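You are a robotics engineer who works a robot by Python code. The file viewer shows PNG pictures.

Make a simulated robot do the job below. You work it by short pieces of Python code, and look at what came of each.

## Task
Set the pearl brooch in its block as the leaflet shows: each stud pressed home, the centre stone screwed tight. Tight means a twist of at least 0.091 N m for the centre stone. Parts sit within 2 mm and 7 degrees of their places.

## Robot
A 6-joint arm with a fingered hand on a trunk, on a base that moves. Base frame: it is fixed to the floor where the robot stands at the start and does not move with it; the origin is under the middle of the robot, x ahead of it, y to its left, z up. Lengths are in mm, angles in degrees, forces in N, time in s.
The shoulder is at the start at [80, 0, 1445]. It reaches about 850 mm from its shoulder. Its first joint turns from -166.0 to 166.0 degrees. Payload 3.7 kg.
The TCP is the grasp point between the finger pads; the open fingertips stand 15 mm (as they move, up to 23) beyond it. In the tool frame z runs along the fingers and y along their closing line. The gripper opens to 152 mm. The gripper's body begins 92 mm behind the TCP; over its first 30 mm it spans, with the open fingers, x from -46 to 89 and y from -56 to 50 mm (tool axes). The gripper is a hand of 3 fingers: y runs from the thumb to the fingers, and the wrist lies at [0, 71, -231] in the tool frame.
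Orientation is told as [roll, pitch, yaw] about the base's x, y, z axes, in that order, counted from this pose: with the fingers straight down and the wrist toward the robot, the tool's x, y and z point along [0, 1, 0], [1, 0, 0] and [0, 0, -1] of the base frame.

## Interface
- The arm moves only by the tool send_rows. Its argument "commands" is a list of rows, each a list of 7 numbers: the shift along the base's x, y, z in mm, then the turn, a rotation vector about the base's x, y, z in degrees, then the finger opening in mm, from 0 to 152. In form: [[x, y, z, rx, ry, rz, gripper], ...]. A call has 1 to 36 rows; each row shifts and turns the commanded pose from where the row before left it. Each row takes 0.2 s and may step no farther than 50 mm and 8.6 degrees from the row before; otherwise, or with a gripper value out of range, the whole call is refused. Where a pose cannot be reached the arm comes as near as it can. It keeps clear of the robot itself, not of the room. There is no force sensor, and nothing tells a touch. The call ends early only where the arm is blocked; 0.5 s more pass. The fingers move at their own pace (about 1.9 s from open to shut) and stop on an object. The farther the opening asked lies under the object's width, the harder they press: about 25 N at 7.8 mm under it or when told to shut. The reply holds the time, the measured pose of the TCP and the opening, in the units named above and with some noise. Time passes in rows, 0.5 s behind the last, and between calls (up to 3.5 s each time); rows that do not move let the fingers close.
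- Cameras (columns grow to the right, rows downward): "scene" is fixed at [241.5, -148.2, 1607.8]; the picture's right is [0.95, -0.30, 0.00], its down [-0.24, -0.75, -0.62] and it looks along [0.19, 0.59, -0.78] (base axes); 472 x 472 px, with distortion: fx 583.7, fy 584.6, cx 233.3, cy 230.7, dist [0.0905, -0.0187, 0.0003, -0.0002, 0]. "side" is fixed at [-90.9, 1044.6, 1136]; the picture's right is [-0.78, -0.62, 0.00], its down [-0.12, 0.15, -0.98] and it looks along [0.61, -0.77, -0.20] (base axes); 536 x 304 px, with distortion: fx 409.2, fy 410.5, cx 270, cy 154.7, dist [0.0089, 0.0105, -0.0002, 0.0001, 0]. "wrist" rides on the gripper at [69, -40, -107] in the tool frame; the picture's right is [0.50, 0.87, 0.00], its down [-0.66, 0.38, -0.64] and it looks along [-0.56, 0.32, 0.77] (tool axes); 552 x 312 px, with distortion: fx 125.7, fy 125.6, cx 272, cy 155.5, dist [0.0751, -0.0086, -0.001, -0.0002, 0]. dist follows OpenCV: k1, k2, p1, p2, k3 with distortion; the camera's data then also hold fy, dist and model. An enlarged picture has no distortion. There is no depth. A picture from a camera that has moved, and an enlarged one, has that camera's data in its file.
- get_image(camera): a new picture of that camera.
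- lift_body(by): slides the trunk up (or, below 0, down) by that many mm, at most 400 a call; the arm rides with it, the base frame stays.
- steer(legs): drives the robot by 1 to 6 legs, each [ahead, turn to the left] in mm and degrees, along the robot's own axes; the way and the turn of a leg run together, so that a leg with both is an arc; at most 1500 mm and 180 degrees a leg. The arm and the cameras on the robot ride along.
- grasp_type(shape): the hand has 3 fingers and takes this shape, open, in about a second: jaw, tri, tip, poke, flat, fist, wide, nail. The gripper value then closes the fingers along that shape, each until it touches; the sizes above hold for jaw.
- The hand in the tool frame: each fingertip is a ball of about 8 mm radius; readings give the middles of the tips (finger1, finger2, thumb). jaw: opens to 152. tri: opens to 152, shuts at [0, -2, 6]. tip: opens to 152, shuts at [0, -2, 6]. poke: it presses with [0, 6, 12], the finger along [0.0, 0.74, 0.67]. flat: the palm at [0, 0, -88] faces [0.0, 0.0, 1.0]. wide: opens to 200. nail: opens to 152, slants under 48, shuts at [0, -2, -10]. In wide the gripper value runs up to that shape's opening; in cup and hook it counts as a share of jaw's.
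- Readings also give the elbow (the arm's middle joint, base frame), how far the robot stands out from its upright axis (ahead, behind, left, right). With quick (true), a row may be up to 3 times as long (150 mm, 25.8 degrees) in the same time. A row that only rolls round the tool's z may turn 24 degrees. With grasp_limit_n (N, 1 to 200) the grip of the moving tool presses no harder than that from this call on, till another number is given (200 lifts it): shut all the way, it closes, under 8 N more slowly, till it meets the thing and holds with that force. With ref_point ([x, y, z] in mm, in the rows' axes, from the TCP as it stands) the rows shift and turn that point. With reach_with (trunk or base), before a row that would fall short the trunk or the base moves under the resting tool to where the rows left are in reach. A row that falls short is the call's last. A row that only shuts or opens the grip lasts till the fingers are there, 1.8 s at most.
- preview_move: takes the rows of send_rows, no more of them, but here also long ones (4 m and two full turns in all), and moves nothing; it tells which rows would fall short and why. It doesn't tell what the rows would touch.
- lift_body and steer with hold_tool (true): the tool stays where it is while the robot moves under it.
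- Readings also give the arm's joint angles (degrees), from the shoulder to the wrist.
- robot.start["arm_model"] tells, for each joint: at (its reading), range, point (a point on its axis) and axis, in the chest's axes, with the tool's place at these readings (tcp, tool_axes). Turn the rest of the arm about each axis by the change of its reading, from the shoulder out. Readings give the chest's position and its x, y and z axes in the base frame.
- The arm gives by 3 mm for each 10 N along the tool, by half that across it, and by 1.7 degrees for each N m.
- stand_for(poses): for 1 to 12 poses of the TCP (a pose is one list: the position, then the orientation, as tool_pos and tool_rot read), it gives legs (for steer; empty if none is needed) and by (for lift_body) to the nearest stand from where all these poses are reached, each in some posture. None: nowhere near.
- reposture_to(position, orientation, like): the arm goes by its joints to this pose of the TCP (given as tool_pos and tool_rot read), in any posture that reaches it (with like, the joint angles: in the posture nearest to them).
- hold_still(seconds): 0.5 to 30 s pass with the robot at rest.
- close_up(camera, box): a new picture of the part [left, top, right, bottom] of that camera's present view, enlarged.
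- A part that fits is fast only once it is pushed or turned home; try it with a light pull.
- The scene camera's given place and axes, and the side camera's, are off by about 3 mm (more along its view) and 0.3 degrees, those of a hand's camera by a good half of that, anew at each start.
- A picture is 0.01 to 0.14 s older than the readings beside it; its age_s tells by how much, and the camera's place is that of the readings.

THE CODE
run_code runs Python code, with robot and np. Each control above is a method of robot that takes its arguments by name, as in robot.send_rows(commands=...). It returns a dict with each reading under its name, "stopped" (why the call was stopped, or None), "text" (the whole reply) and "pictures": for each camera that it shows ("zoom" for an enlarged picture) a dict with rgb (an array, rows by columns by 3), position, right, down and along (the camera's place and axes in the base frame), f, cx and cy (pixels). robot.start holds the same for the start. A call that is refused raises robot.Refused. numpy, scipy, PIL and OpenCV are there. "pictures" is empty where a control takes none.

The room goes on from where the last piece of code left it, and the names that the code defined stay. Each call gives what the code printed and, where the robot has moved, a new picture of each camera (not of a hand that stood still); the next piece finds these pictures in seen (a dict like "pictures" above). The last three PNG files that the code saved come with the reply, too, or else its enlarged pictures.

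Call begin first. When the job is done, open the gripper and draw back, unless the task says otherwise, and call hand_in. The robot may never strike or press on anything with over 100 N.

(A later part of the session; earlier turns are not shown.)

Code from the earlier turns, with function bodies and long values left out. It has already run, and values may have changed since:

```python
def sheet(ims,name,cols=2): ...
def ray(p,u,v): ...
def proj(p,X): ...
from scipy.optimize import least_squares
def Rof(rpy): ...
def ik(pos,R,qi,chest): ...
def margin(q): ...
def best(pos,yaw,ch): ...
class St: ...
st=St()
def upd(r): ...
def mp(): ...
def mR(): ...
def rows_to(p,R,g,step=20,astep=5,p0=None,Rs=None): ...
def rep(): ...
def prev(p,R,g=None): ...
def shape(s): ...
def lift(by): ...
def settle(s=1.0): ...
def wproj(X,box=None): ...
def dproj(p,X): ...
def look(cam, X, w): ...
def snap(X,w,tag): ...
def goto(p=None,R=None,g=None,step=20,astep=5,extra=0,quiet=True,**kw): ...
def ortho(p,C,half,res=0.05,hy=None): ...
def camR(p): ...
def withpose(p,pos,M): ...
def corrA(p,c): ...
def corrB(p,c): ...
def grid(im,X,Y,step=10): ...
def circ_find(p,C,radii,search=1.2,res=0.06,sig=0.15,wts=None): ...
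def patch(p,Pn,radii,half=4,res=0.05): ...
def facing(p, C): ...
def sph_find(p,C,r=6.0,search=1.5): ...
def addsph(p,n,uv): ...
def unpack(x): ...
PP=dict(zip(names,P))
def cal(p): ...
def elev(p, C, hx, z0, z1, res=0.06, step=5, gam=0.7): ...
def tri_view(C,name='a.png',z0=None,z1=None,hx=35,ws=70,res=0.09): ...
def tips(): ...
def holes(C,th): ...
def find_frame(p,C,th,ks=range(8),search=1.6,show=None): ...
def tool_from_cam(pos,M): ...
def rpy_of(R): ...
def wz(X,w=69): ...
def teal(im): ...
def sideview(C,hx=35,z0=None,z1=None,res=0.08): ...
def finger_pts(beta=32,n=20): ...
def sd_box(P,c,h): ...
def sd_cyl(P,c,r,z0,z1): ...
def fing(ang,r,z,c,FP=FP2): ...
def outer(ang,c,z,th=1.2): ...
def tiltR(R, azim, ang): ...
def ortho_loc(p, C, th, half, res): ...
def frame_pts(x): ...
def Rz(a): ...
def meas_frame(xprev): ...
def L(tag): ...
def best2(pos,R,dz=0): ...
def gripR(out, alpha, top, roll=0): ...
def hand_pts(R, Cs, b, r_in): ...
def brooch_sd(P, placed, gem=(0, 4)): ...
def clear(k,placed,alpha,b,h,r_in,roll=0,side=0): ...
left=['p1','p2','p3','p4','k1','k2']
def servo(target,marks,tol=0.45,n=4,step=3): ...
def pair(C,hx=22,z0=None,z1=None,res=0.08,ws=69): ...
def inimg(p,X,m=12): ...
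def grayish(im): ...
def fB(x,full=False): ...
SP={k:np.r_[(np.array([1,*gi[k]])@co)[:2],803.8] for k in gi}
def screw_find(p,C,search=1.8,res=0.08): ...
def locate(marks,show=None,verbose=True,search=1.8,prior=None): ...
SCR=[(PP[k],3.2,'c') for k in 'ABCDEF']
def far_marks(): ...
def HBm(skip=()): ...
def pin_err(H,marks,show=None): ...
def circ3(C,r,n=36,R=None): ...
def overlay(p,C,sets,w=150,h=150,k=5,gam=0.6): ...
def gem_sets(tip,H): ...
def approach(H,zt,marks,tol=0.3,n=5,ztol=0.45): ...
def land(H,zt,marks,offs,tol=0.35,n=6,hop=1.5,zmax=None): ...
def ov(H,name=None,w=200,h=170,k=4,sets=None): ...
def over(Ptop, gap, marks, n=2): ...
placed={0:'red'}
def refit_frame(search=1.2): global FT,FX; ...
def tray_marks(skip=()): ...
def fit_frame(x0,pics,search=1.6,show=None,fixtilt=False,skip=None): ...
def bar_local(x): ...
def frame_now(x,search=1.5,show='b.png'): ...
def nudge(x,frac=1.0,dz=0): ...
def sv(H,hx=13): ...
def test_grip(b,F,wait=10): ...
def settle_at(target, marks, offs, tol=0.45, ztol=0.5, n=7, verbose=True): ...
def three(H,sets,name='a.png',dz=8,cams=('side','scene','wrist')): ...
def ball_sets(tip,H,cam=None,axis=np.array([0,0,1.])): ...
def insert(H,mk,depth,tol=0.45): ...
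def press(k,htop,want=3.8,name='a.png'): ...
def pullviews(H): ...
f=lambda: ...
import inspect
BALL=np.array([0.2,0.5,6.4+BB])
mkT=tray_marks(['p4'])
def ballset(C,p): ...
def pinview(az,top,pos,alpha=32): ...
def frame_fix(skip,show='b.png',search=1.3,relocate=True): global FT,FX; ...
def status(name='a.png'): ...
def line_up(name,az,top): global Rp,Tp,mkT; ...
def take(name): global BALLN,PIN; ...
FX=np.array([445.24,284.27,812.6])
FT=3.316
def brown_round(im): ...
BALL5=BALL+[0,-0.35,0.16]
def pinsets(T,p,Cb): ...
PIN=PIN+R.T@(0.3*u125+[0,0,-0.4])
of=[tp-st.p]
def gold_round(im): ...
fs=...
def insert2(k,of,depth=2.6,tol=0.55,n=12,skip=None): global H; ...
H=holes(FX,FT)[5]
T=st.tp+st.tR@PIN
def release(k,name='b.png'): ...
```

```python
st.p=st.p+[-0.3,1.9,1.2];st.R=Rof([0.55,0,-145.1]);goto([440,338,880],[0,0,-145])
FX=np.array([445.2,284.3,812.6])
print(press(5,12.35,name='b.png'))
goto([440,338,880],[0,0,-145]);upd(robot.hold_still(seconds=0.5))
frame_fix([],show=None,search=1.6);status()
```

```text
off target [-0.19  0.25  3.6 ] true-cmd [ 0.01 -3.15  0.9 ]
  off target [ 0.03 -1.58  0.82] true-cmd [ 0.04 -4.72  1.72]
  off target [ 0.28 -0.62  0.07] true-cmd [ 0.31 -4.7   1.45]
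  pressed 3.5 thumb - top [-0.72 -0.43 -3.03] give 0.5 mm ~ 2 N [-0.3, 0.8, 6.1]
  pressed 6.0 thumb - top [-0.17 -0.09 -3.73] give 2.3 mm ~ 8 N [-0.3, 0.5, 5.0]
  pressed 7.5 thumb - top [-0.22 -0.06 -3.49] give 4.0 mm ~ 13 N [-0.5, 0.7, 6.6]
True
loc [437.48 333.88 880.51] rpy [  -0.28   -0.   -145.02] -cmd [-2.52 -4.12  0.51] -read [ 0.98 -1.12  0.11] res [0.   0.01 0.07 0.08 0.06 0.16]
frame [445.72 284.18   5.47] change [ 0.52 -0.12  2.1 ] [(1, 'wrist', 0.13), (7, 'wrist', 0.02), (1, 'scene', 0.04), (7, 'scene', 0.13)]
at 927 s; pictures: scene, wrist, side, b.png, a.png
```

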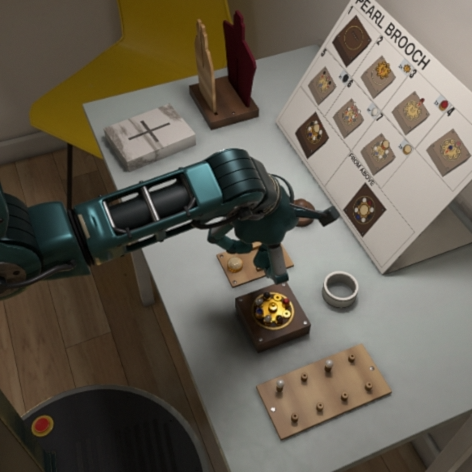

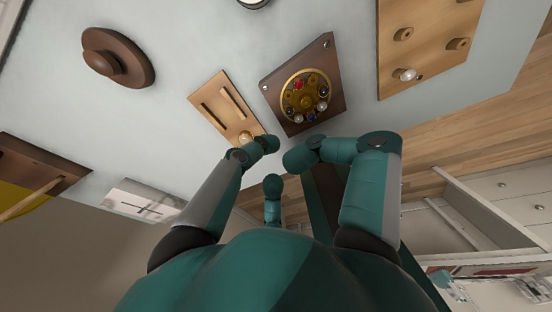

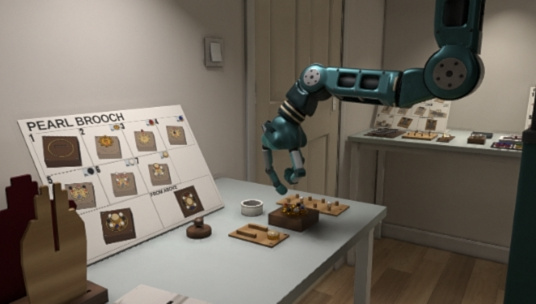

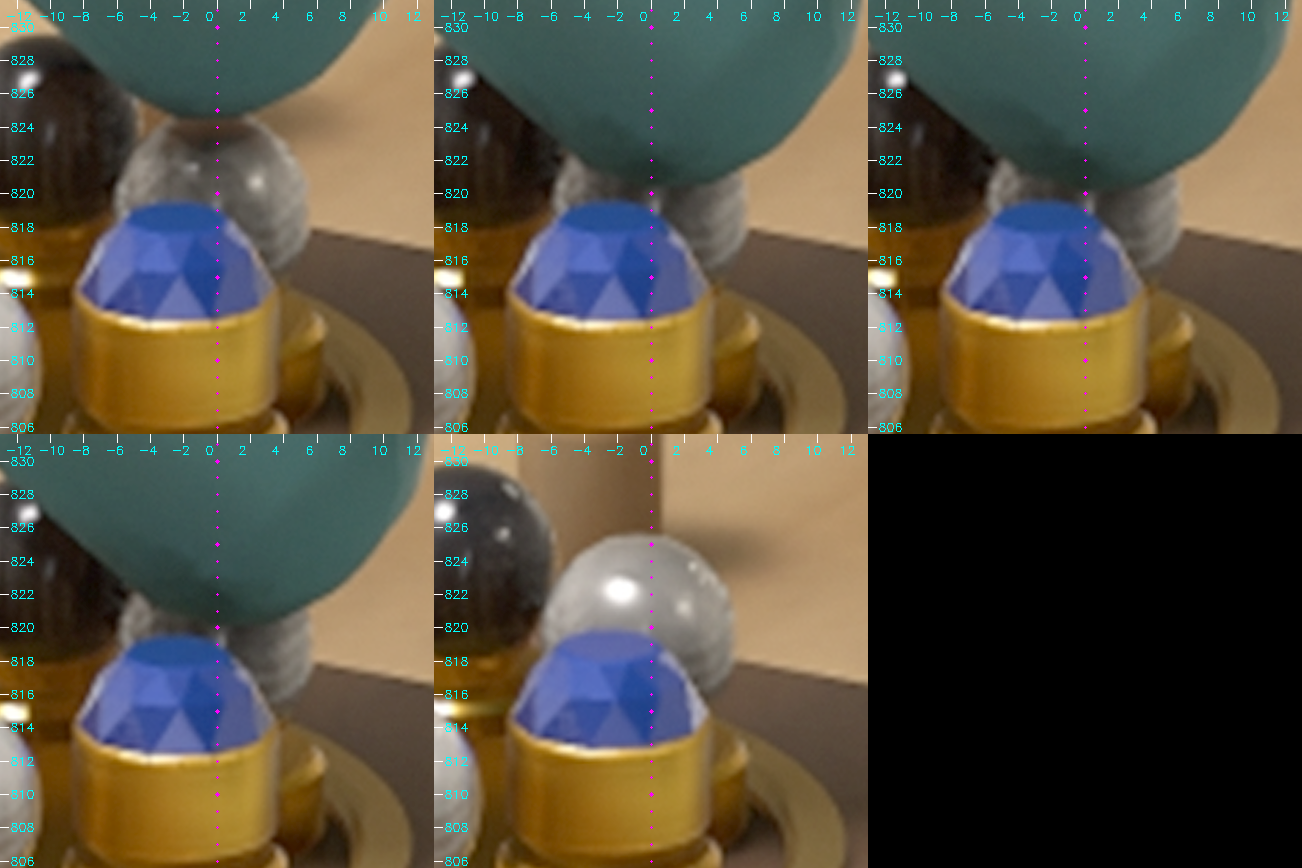

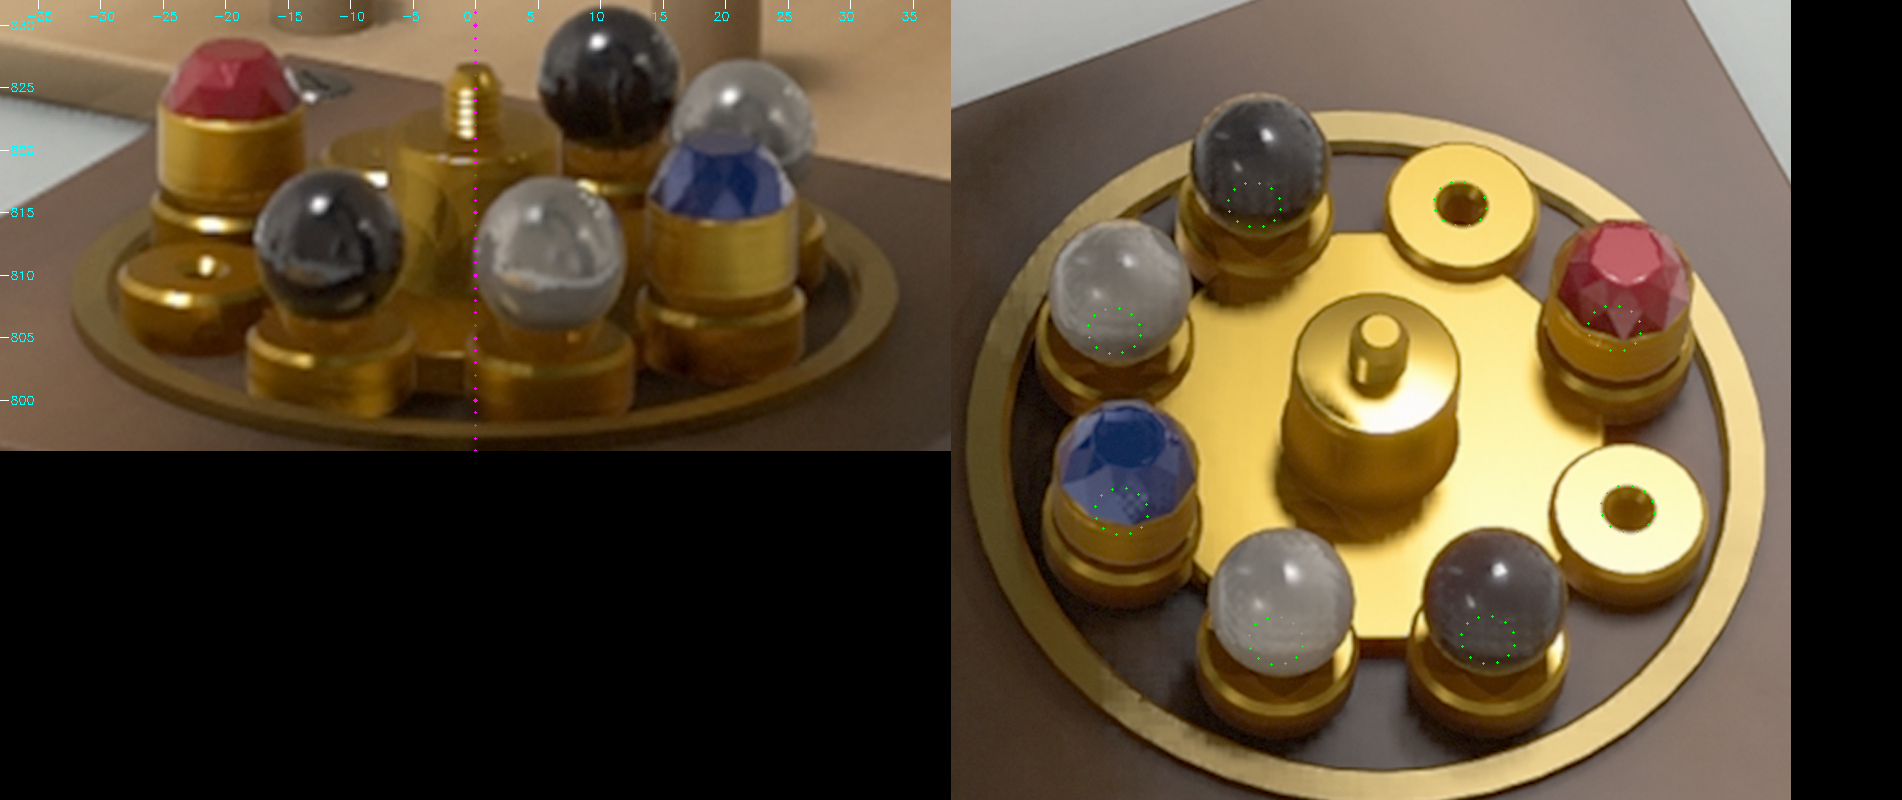

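```python
locate(far_marks())
ims=[];PED={}
for k in ('blue','k1','p3','red','k2','p4'):
    X=SP[k]-[0,0,6.6];p=cal(look('scene',X,40))
    for r in (1.5,1.8,2.1):
        Pn,s_,_=circ_find(p,X,[r],0.8,res=0.05);print(k,r,(Pn-X).round(2),round(float(s_),1))
    ims.append(patch(p,X,[1.8,4.8],6,0.04))
sheet(ims,'a.png',6)
```

```text
loc [437.47 333.86 880.46] rpy [  -0.28   -0.01 -145.02] -cmd [-2.53 -4.14  0.46] -read [ 0.97 -1.14  0.06] res [0.06 0.04 0.04 0.1  0.06 0.16]
blue 1.5 [0.1  0.13 0.  ] 0.9
blue 1.8 [0.18 0.23 0.  ] 0.9
blue 2.1 [0.32 0.56 0.  ] 0.6
k1 1.5 [0.09 0.02 0.  ] 0.9
k1 1.8 [0.18 0.12 0.  ] 0.8
k1 2.1 [0.27 0.46 0.  ] 0.6
p3 1.5 [0.1  0.06 0.  ] 0.9
p3 1.8 [0.18 0.2  0.  ] 0.8
p3 2.1 [0.26 0.55 0.  ] 0.6
red 1.5 [0.1  0.14 0.  ] 0.9
red 1.8 [0.19 0.24 0.  ] 0.9
red 2.1 [0.16 0.62 0.  ] 0.6
k2 1.5 [0.1  0.25 0.  ] 1.0
k2 1.8 [0.19 0.38 0.  ] 0.9
k2 2.1 [0.26 0.74 0.  ] 0.6
p4 1.5 [0.1  0.22 0.  ] 0.9
p4 1.8 [0.19 0.34 0.  ] 0.8
p4 2.1 [0.26 0.7  0.  ] 0.6
at 927 s; pictures: a.png
```

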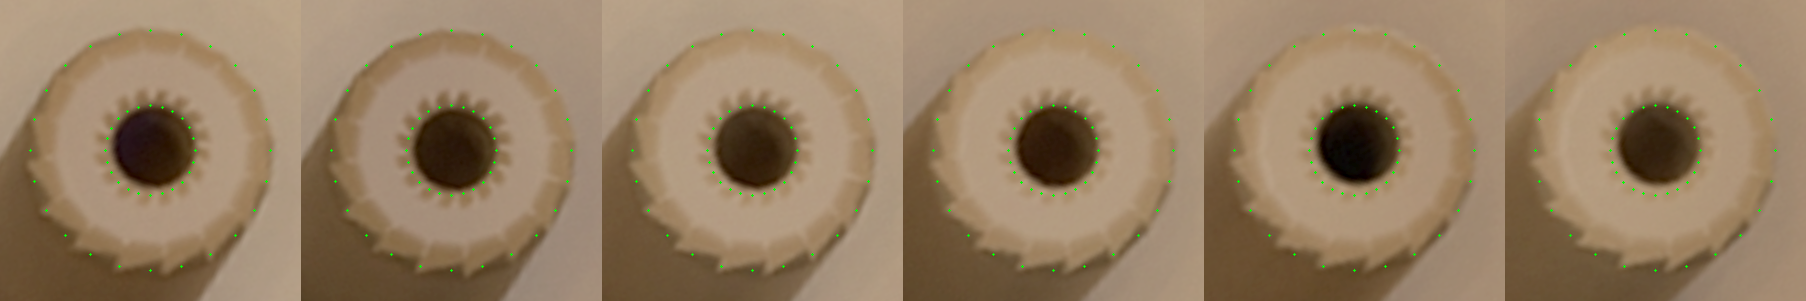

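```python
def ped_marks(): return [(SP[k]-[0,0,6.35],1.55,'c') for k in SP if k not in left]
def far_marks(): return SCR+[(PP[k],3.2,'c') for k in 'GI']+[(SP[k],5.85,'s') for k in left]+ped_marks()
def tray_marks(skip=()): return [(PP[k],3.2,'c') for k in 'GI']+SCR[:4]+[(SP[k],5.85,'s') for k in left if k not in skip]+ped_marks()
goto([450,240,910],[0,0,-150]);shape('tip');goto(g=18,extra=2);upd(robot.hold_still(seconds=1.5));print(tips())
Rp=gripR(318,32,'f2');Tp=SP['p1']-Rp@BALL;print(rpy_of(Rp));prev(Tp-25*Rp[:,2]+[0,3.4,45],Rp);prev(Tp,Rp)
goto(Tp-25*Rp[:,2]+[0,3.4,45],Rp);goto(Tp-25*Rp[:,2]+[0,3.4,0],step=8);upd(robot.hold_still(seconds=0.7));print(tips(),st.r['joint angles'])
tp,R,c=locate(tray_marks(),show='b.png')
```

```text
open 18.0 r [18.3 17.2 16.9] z [5.6 6.  6.4]
[ -28.42  -15.36 -158.09]
every row is in reach
every row is in reach
open 18.0 r [18.3 17.2 16.9] z [5.6 6.  6.4] [31.9, 20.7, 0.0, 50.5, 35.7, -77.5, 128.6]
loc [429.08 157.74 834.94] rpy [ -28.59  -15.52 -157.96] -cmd [-1.32 -2.95  1.25] -read [-0.22  1.24  0.34] res [0.21 0.08 0.13 0.17 0.1  0.09 0.15 0.08 0.06 0.04]
at 938 s; pictures: scene, wrist, side, b.png
```

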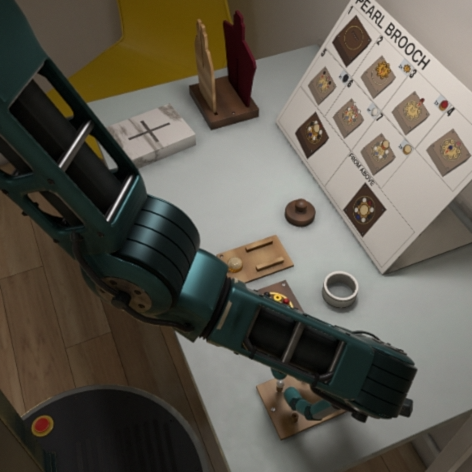

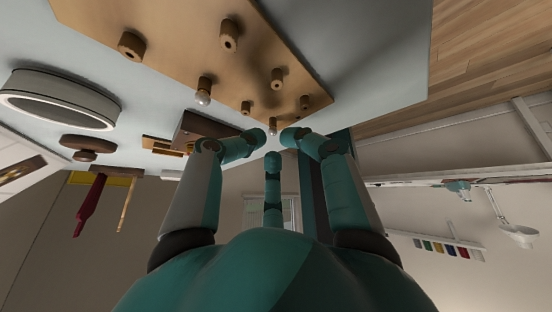

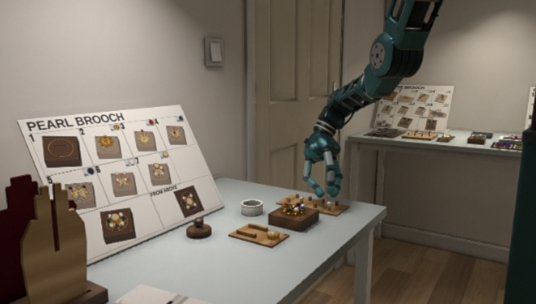

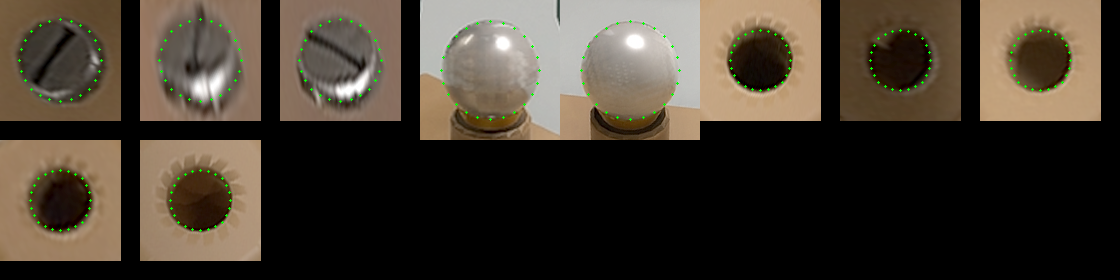

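```python
def slide_in(name):
    global mkT
    o=st.tp-st.p
    goto(Tp-7*Rp[:,2]-o,step=4);upd(robot.hold_still(seconds=0.5))
    tp,R,c=locate(tray_marks());o=0.3*o+0.7*(tp-st.p)
    goto(Tp-o,step=2);upd(robot.hold_still(seconds=0.5))
    mkT=tray_marks();of=[]
    print(settle_at(SP[name]-st.tR@BALL,mkT,of,tol=0.5,ztol=0.5,n=8));print(tips())
    return three(SP[name],lambda p:ballset(st.tp+st.tR@BALL,p),dz=0)
P=slide_in('p1')
```

```text
loc [423.7  163.01 818.32] rpy [ -28.56  -15.43 -157.98] -cmd [-0.94 -3.61  1.14] -read [ 0.7  -0.49 -0.08] res [0.21 0.08 0.17 0.16 0.07 0.11 0.21 0.08 0.03 0.04]
  off target [-0.17  0.1  -0.61] true-cmd [-1.21 -3.32  0.55]
  off target [-0.2   0.08  0.39] true-cmd [-1.41 -3.24  0.94]
True
open 18.0 r [18.3 17.2 16.9] z [5.6 6.  6.4]
at 943 s; pictures: scene, wrist, side, a.png
```

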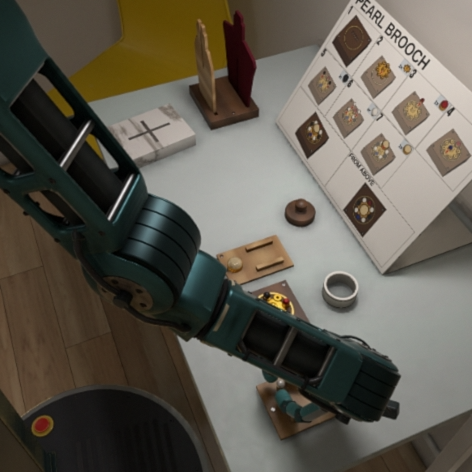

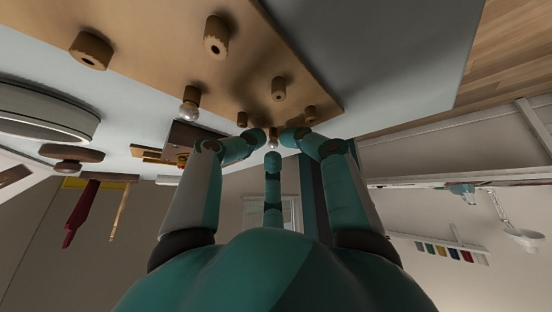

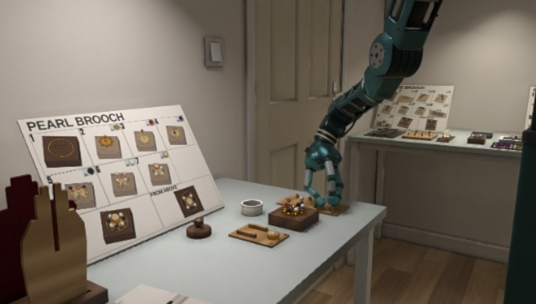

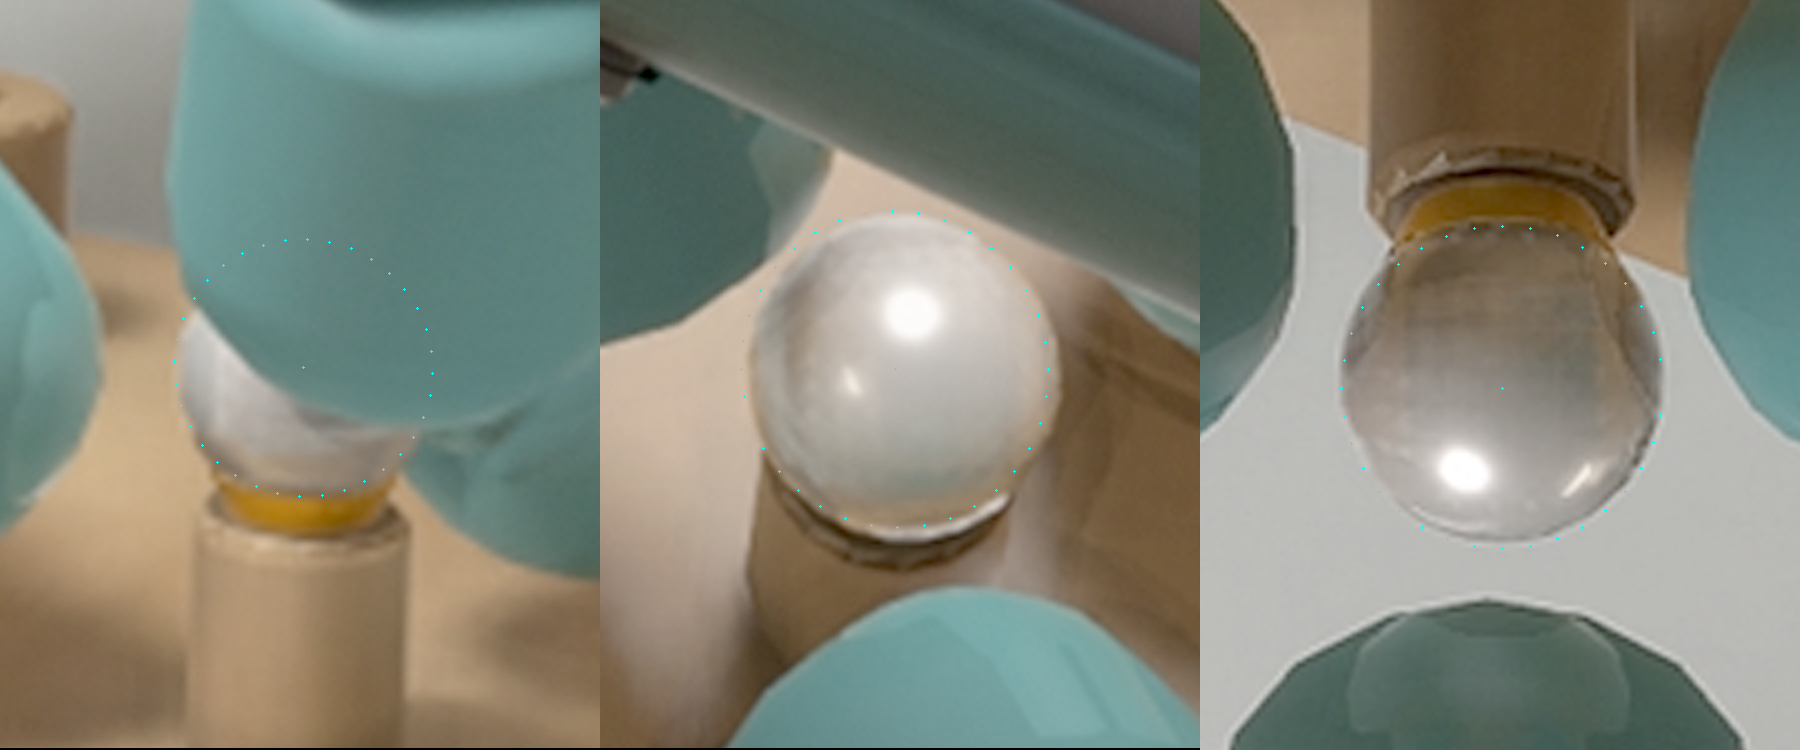

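```python
P=take('p1')
```

```text
open 7.2 r [11.5 13.1 12.5] z [7.1 6.  6. ]
open 7.2 r [11.5 13.1 12.5] z [7.1 6.  6. ]
loc [421.17 166.49 822.53] rpy [ -28.6   -15.5  -157.94] -cmd [-0.62 -2.99  0.6 ] -read [ 0.47 -0.01 -0.07] res [0.07 0.11 0.13 0.06 0.14 0.13 0.09 0.05 0.04]
at 947 s; pictures: scene, wrist, side, a.png
```

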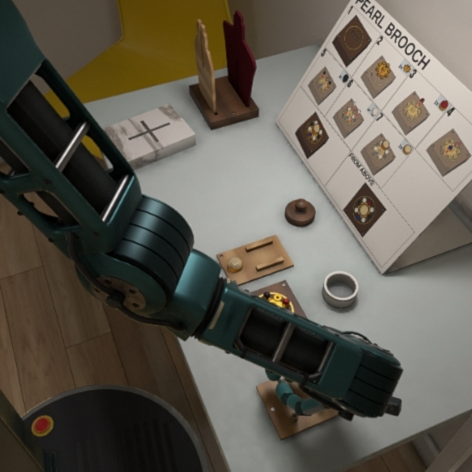

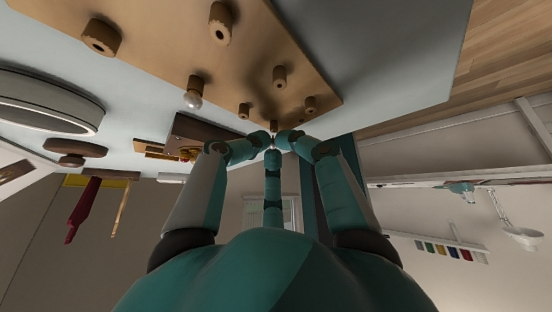

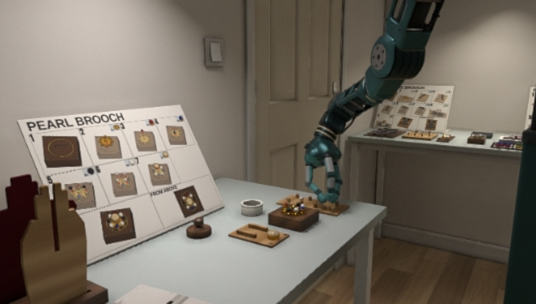

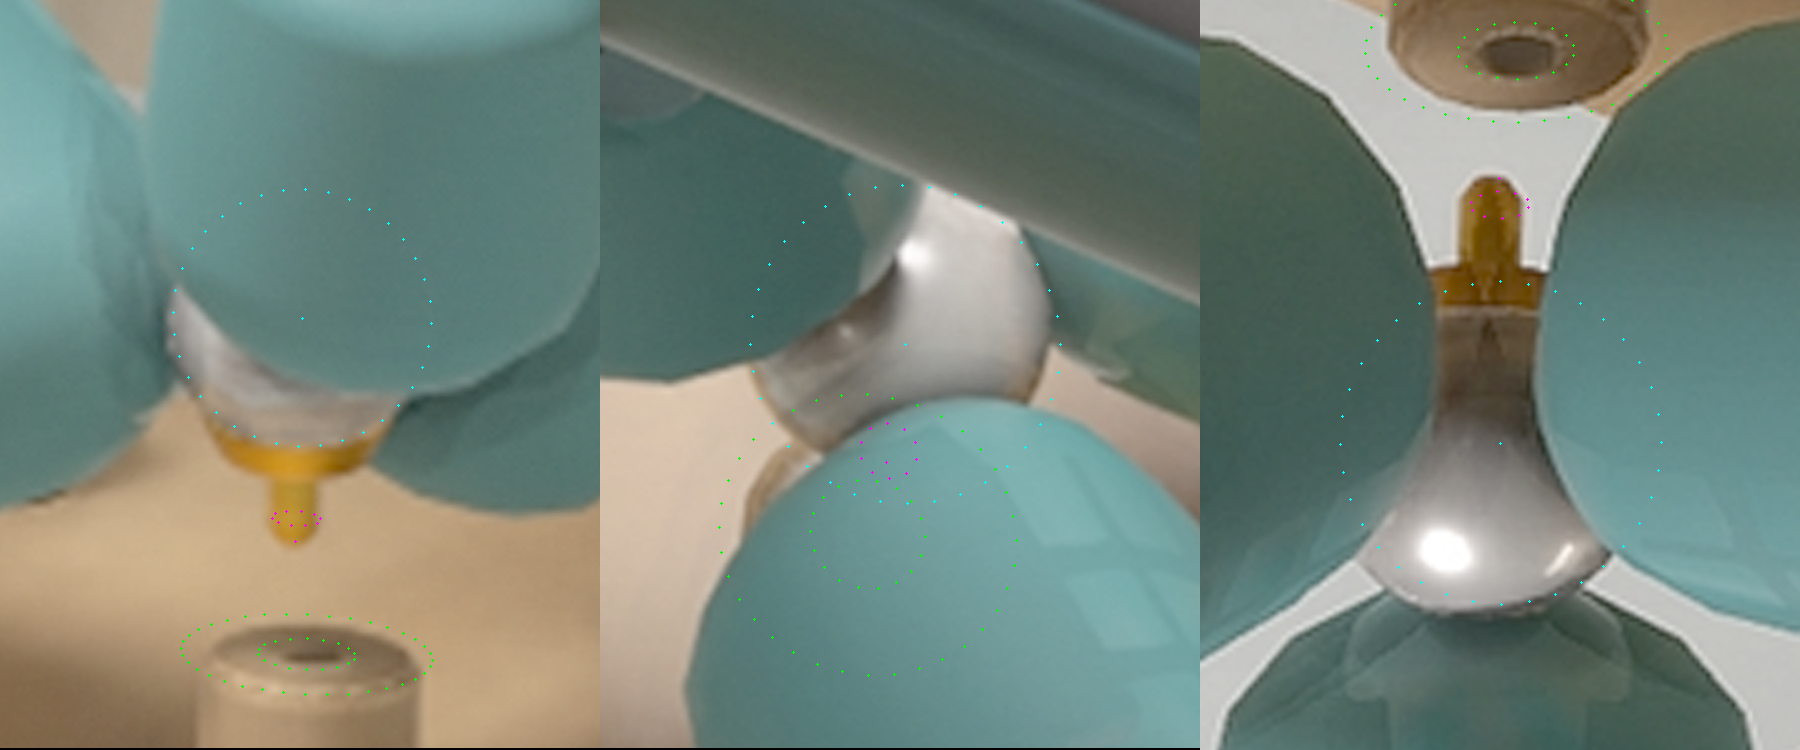

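```python
ua=lambda a:np.array([np.cos(np.radians(a)),np.sin(np.radians(a)),0])
PIN=PIN+Rp.T@(0.28*ua(135)+0.28*ua(45)+[0,0,-0.14]);BALLN=BALL+Rp.T@(0.3*ua(48))
H=holes(FX,FT)[7];R7=gripR(FT+315,32,'f2')
goto(st.p+[0,0,65],step=10)
goto(H+[0.8,3.2,45]-R7@PIN,R7)
goto(H+[0.8,3.2,9-0.8]-R7@PIN,step=5);upd(robot.hold_still(seconds=0.7));print(st.r['joint angles'])
e=pin_err(H,far_marks(),show='b.png');print(tips());of=[st.tp-st.p]
T=st.tp+st.tR@PIN
P=three(H,lambda p:pinsets(T,p,st.tp+st.tR@BALLN),dz=8)
```

```text
[14.3, 18.6, 0.0, 55.5, 36.5, -71.4, 142.4]
loc [467.89 266.63 841.66] rpy [ -28.63  -15.49 -155.37] -cmd [-0.64 -2.9   0.87] -read [-0.11 -0.37 -0.14] res [0.08 0.34 0.07 0.09 0.12 0.13 0.03]
   pin - hole [0.08 0.33 9.1 ]
open 7.3 r [11.8 13.1 12.5] z [7.3 6.  6. ]
at 954 s; pictures: scene, wrist, side, b.png, a.png
```

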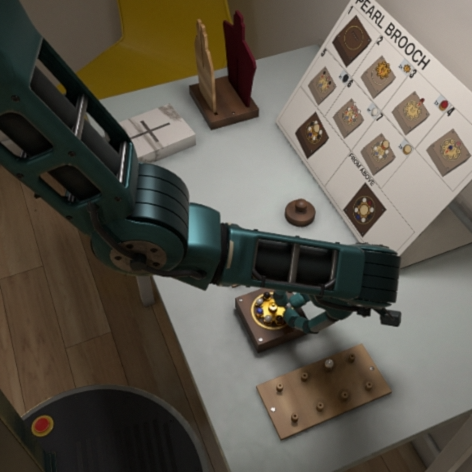

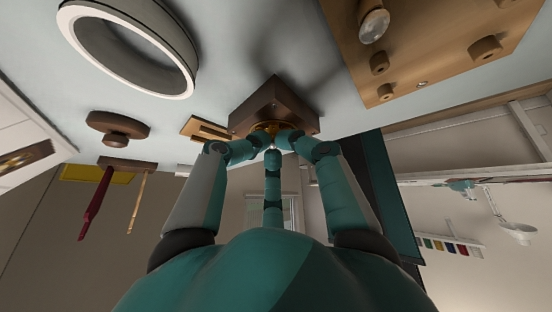

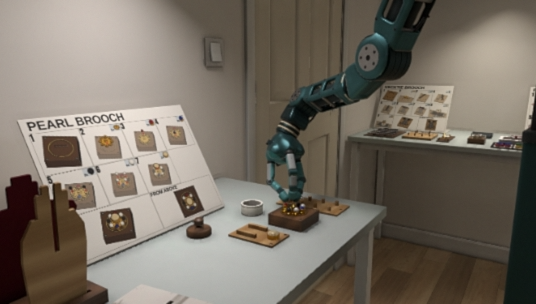

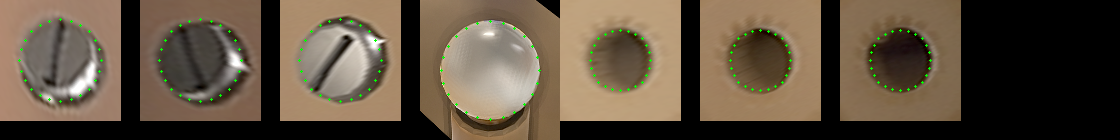

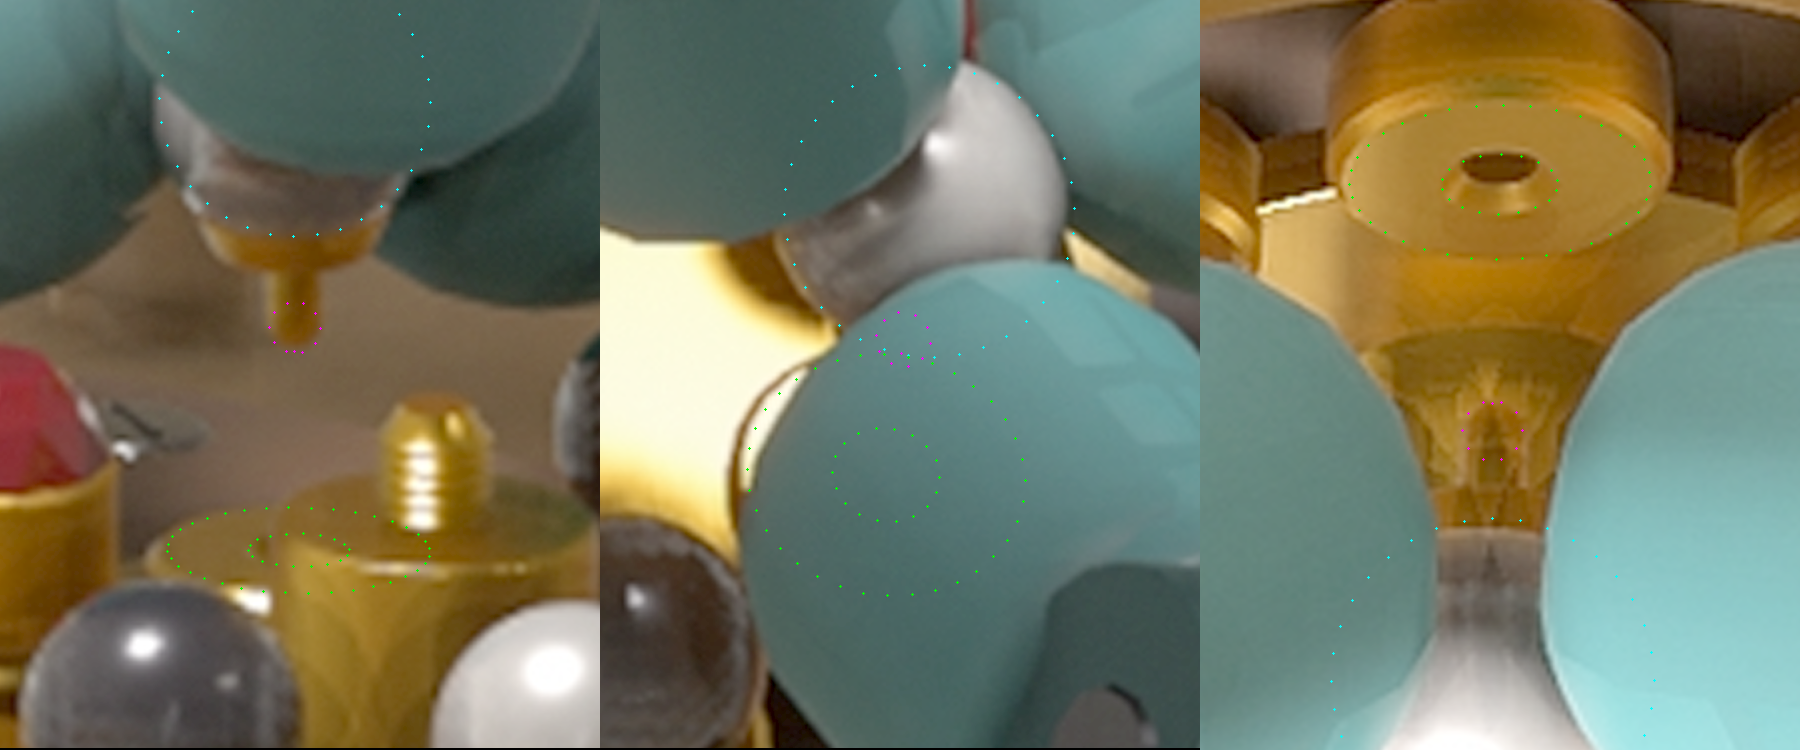

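```python
o=of[0]
goto(H+[0,0,1.8]-st.tR@PIN-o,step=1.5);upd(robot.hold_still(seconds=0.5))
e=pin_err(H,far_marks());print(tips());of.append(st.tp-st.p)
T=st.tp+st.tR@PIN
P=three(H,lambda p:pinsets(T,p,st.tp+st.tR@BALLN),dz=5)
```

```text
loc [467.29 265.64 833.73] rpy [ -28.66  -15.46 -155.38] -cmd [-1.16 -3.56  0.24] -read [ 0.29 -0.16 -0.07] res [0.06 0.11 0.12 0.09 0.09 0.04]
   pin - hole [-0.51 -0.64  1.17]
open 7.3 r [11.8 13.1 12.5] z [7.3 6.  6. ]
at 956 s; pictures: scene, wrist, side, a.png
```

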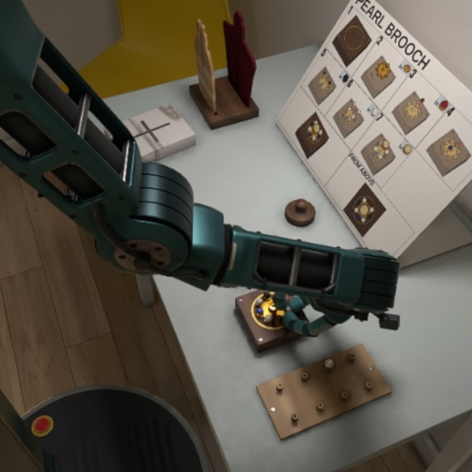

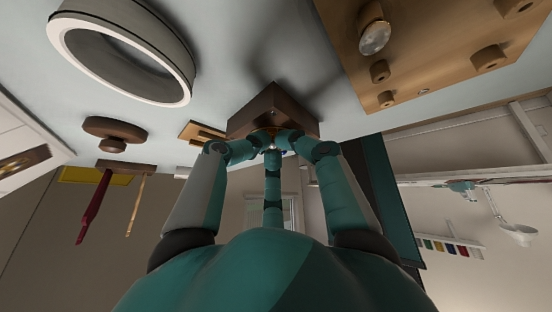

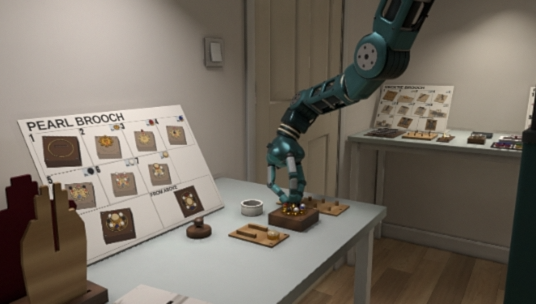

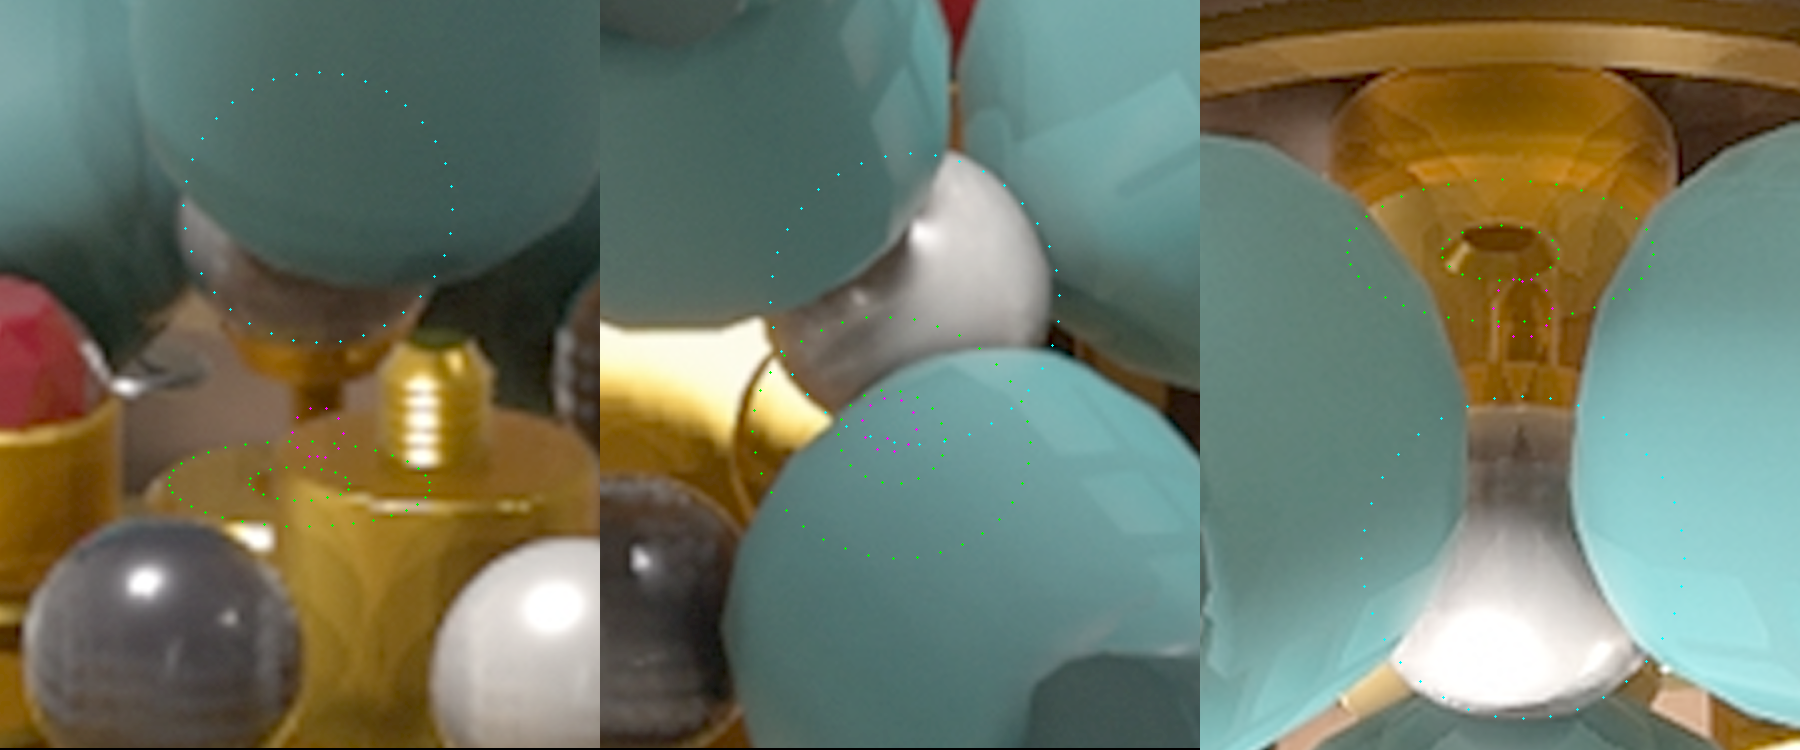

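```python
def insert3(of,mk,depth=3.0,n=8,tol=0.75):
    for it in range(n):
        e=st.tp+st.tR@PIN-H;w=0.6**np.arange(len(of))[::-1];o=(np.array(of)*w[:,None]).sum(0)/w.sum();lat=np.linalg.norm(e[:2])
        if e[2]<-depth+0.5: return True
        if lat>1.3 and e[2]<0: print('off');return False
        if lat>tol and e[2]>-0.3: z=0.6
        else: z=max(-depth,e[2]-1.9)
        want=H+[0,0,z]-st.tR@PIN-o;want[:2]=0.5*(want[:2]+st.p[:2]-0.7*e[:2])
        goto(want,step=0.6);upd(robot.hold_still(seconds=0.5))
        locate(mk,verbose=False);of.append(st.tp-st.p)
        print('   pin - hole',(st.tp+st.tR@PIN-H).round(2),'true-cmd',of[-1].round(2),tips())
    return False
print(insert3(of,far_marks()))
T=st.tp+st.tR@PIN
P=three(H,lambda p:pinsets(T,p,st.tp+st.tR@BALLN),dz=5)
```

```text
pin - hole [-0.58 -0.63  1.18] true-cmd [-1.56 -3.97  1.05] open 7.3 r [11.8 13.1 12.5] z [7.3 6.  6. ]
   pin - hole [ 0.48 -0.04 -0.04] true-cmd [-0.84 -3.74  0.14] open 7.3 r [11.8 13.1 12.5] z [7.3 6.  6. ]
   pin - hole [ 0.9   0.72 -2.22] true-cmd [-0.11 -2.99  0.2 ] open 7.2 r [11.8 13.1 10.6] z [7.3 6.  5.7]
   pin - hole [ 0.6  -0.17 -3.24] true-cmd [ 0.07 -3.47  0.11] open 7.2 r [11.8 13.1 10.6] z [5.9 6.  5.7]
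True
at 960 s; pictures: scene, wrist, side, a.png
```

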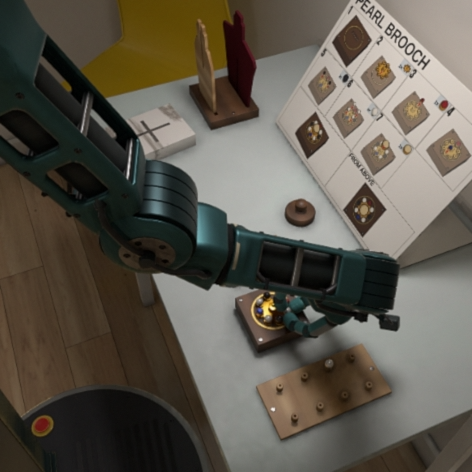

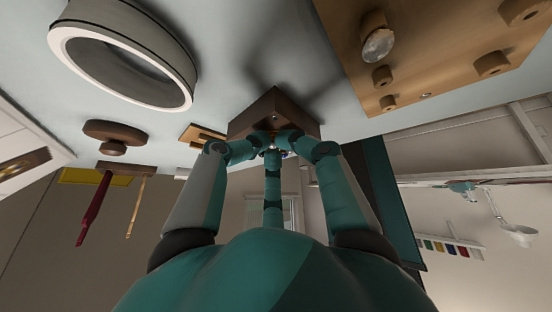

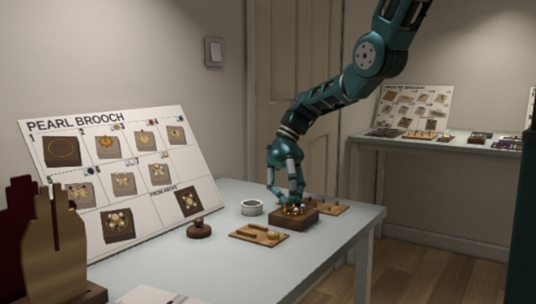

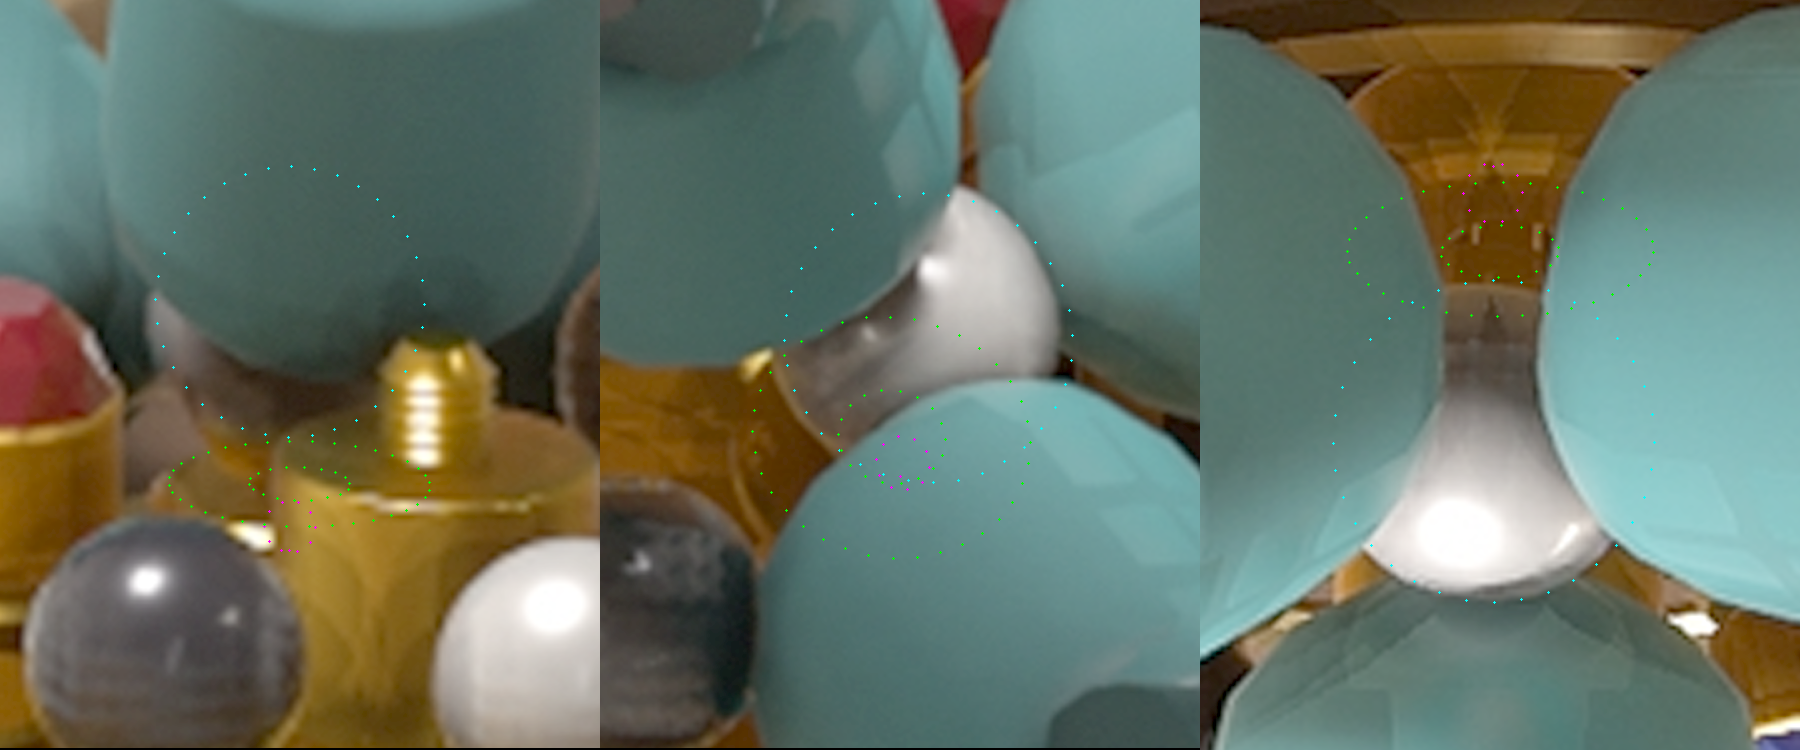

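```python
release(7)
goto([440,338,885],[0,0,-145]);shape('poke');st.g=0;upd(robot.hold_still(seconds=0.5))
def frame_balls(pics=None,search=1.4,show=None,use=True):
    global FX,FT
    pics=[cal(look('scene',FX,55))] if pics is None else pics;O=[];ims=[]
    for p in pics:
        for k,h in enumerate(holes(FX,FT)):
            if k in (0,4): continue
            if k in placed:
                X=h+[0,0,6.5]
                if not inimg(p,X): continue
                Pn,s_,im=sph_find(p,X,5.85,search)
                if teal(im)>0.05: continue
                o,d=ray(p,*proj(p,Pn));Pn=o+d*(X[2]-o[2])/d[2]
            else:
                if teal(patch(p,h,[],3.2,0.2))>0.03: continue
                Pn,s_,_=circ_find(p,h,[2.2],search,res=0.08);im=patch(p,Pn,[2.2],3.4,0.06)
                if not gold_round(im): continue
            O.append((k,Pn));ims.append(im)
    f=lambda x:np.concatenate([(holes([x[0],x[1],FX[2]],x[2])[k]-Pn)[:2] for k,Pn in O])
    s=least_squares(f,[FX[0],FX[1],FT],loss='soft_l1',f_scale=0.1)
    print('frame',s.x.round(2),'change',(s.x-[FX[0],FX[1],FT]).round(2),[(k,e) for (k,_),e in zip(O,s.fun.reshape(-1,2).round(2).tolist())])
    if show: sheet(ims,show,8)
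    if use and len(O)>=3: FX=np.array([s.x[0],s.x[1],FX[2]]);FT=s.x[2]
frame_balls();status()
```

```text
open 12.4 r [15.3 15.3 15.9] z [6.8 6.  5.4]
frame [445.8  284.05   5.65] change [ 0.08 -0.13  0.18] [(1, [-0.02, 0.05]), (2, [0.02, 0.39]), (3, [-0.15, 0.2]), (5, [0.01, -0.08]), (6, [-0.02, -0.12]), (7, [0.22, -0.23])]
at 971 s; pictures: scene, wrist, side, b.png, a.png
```

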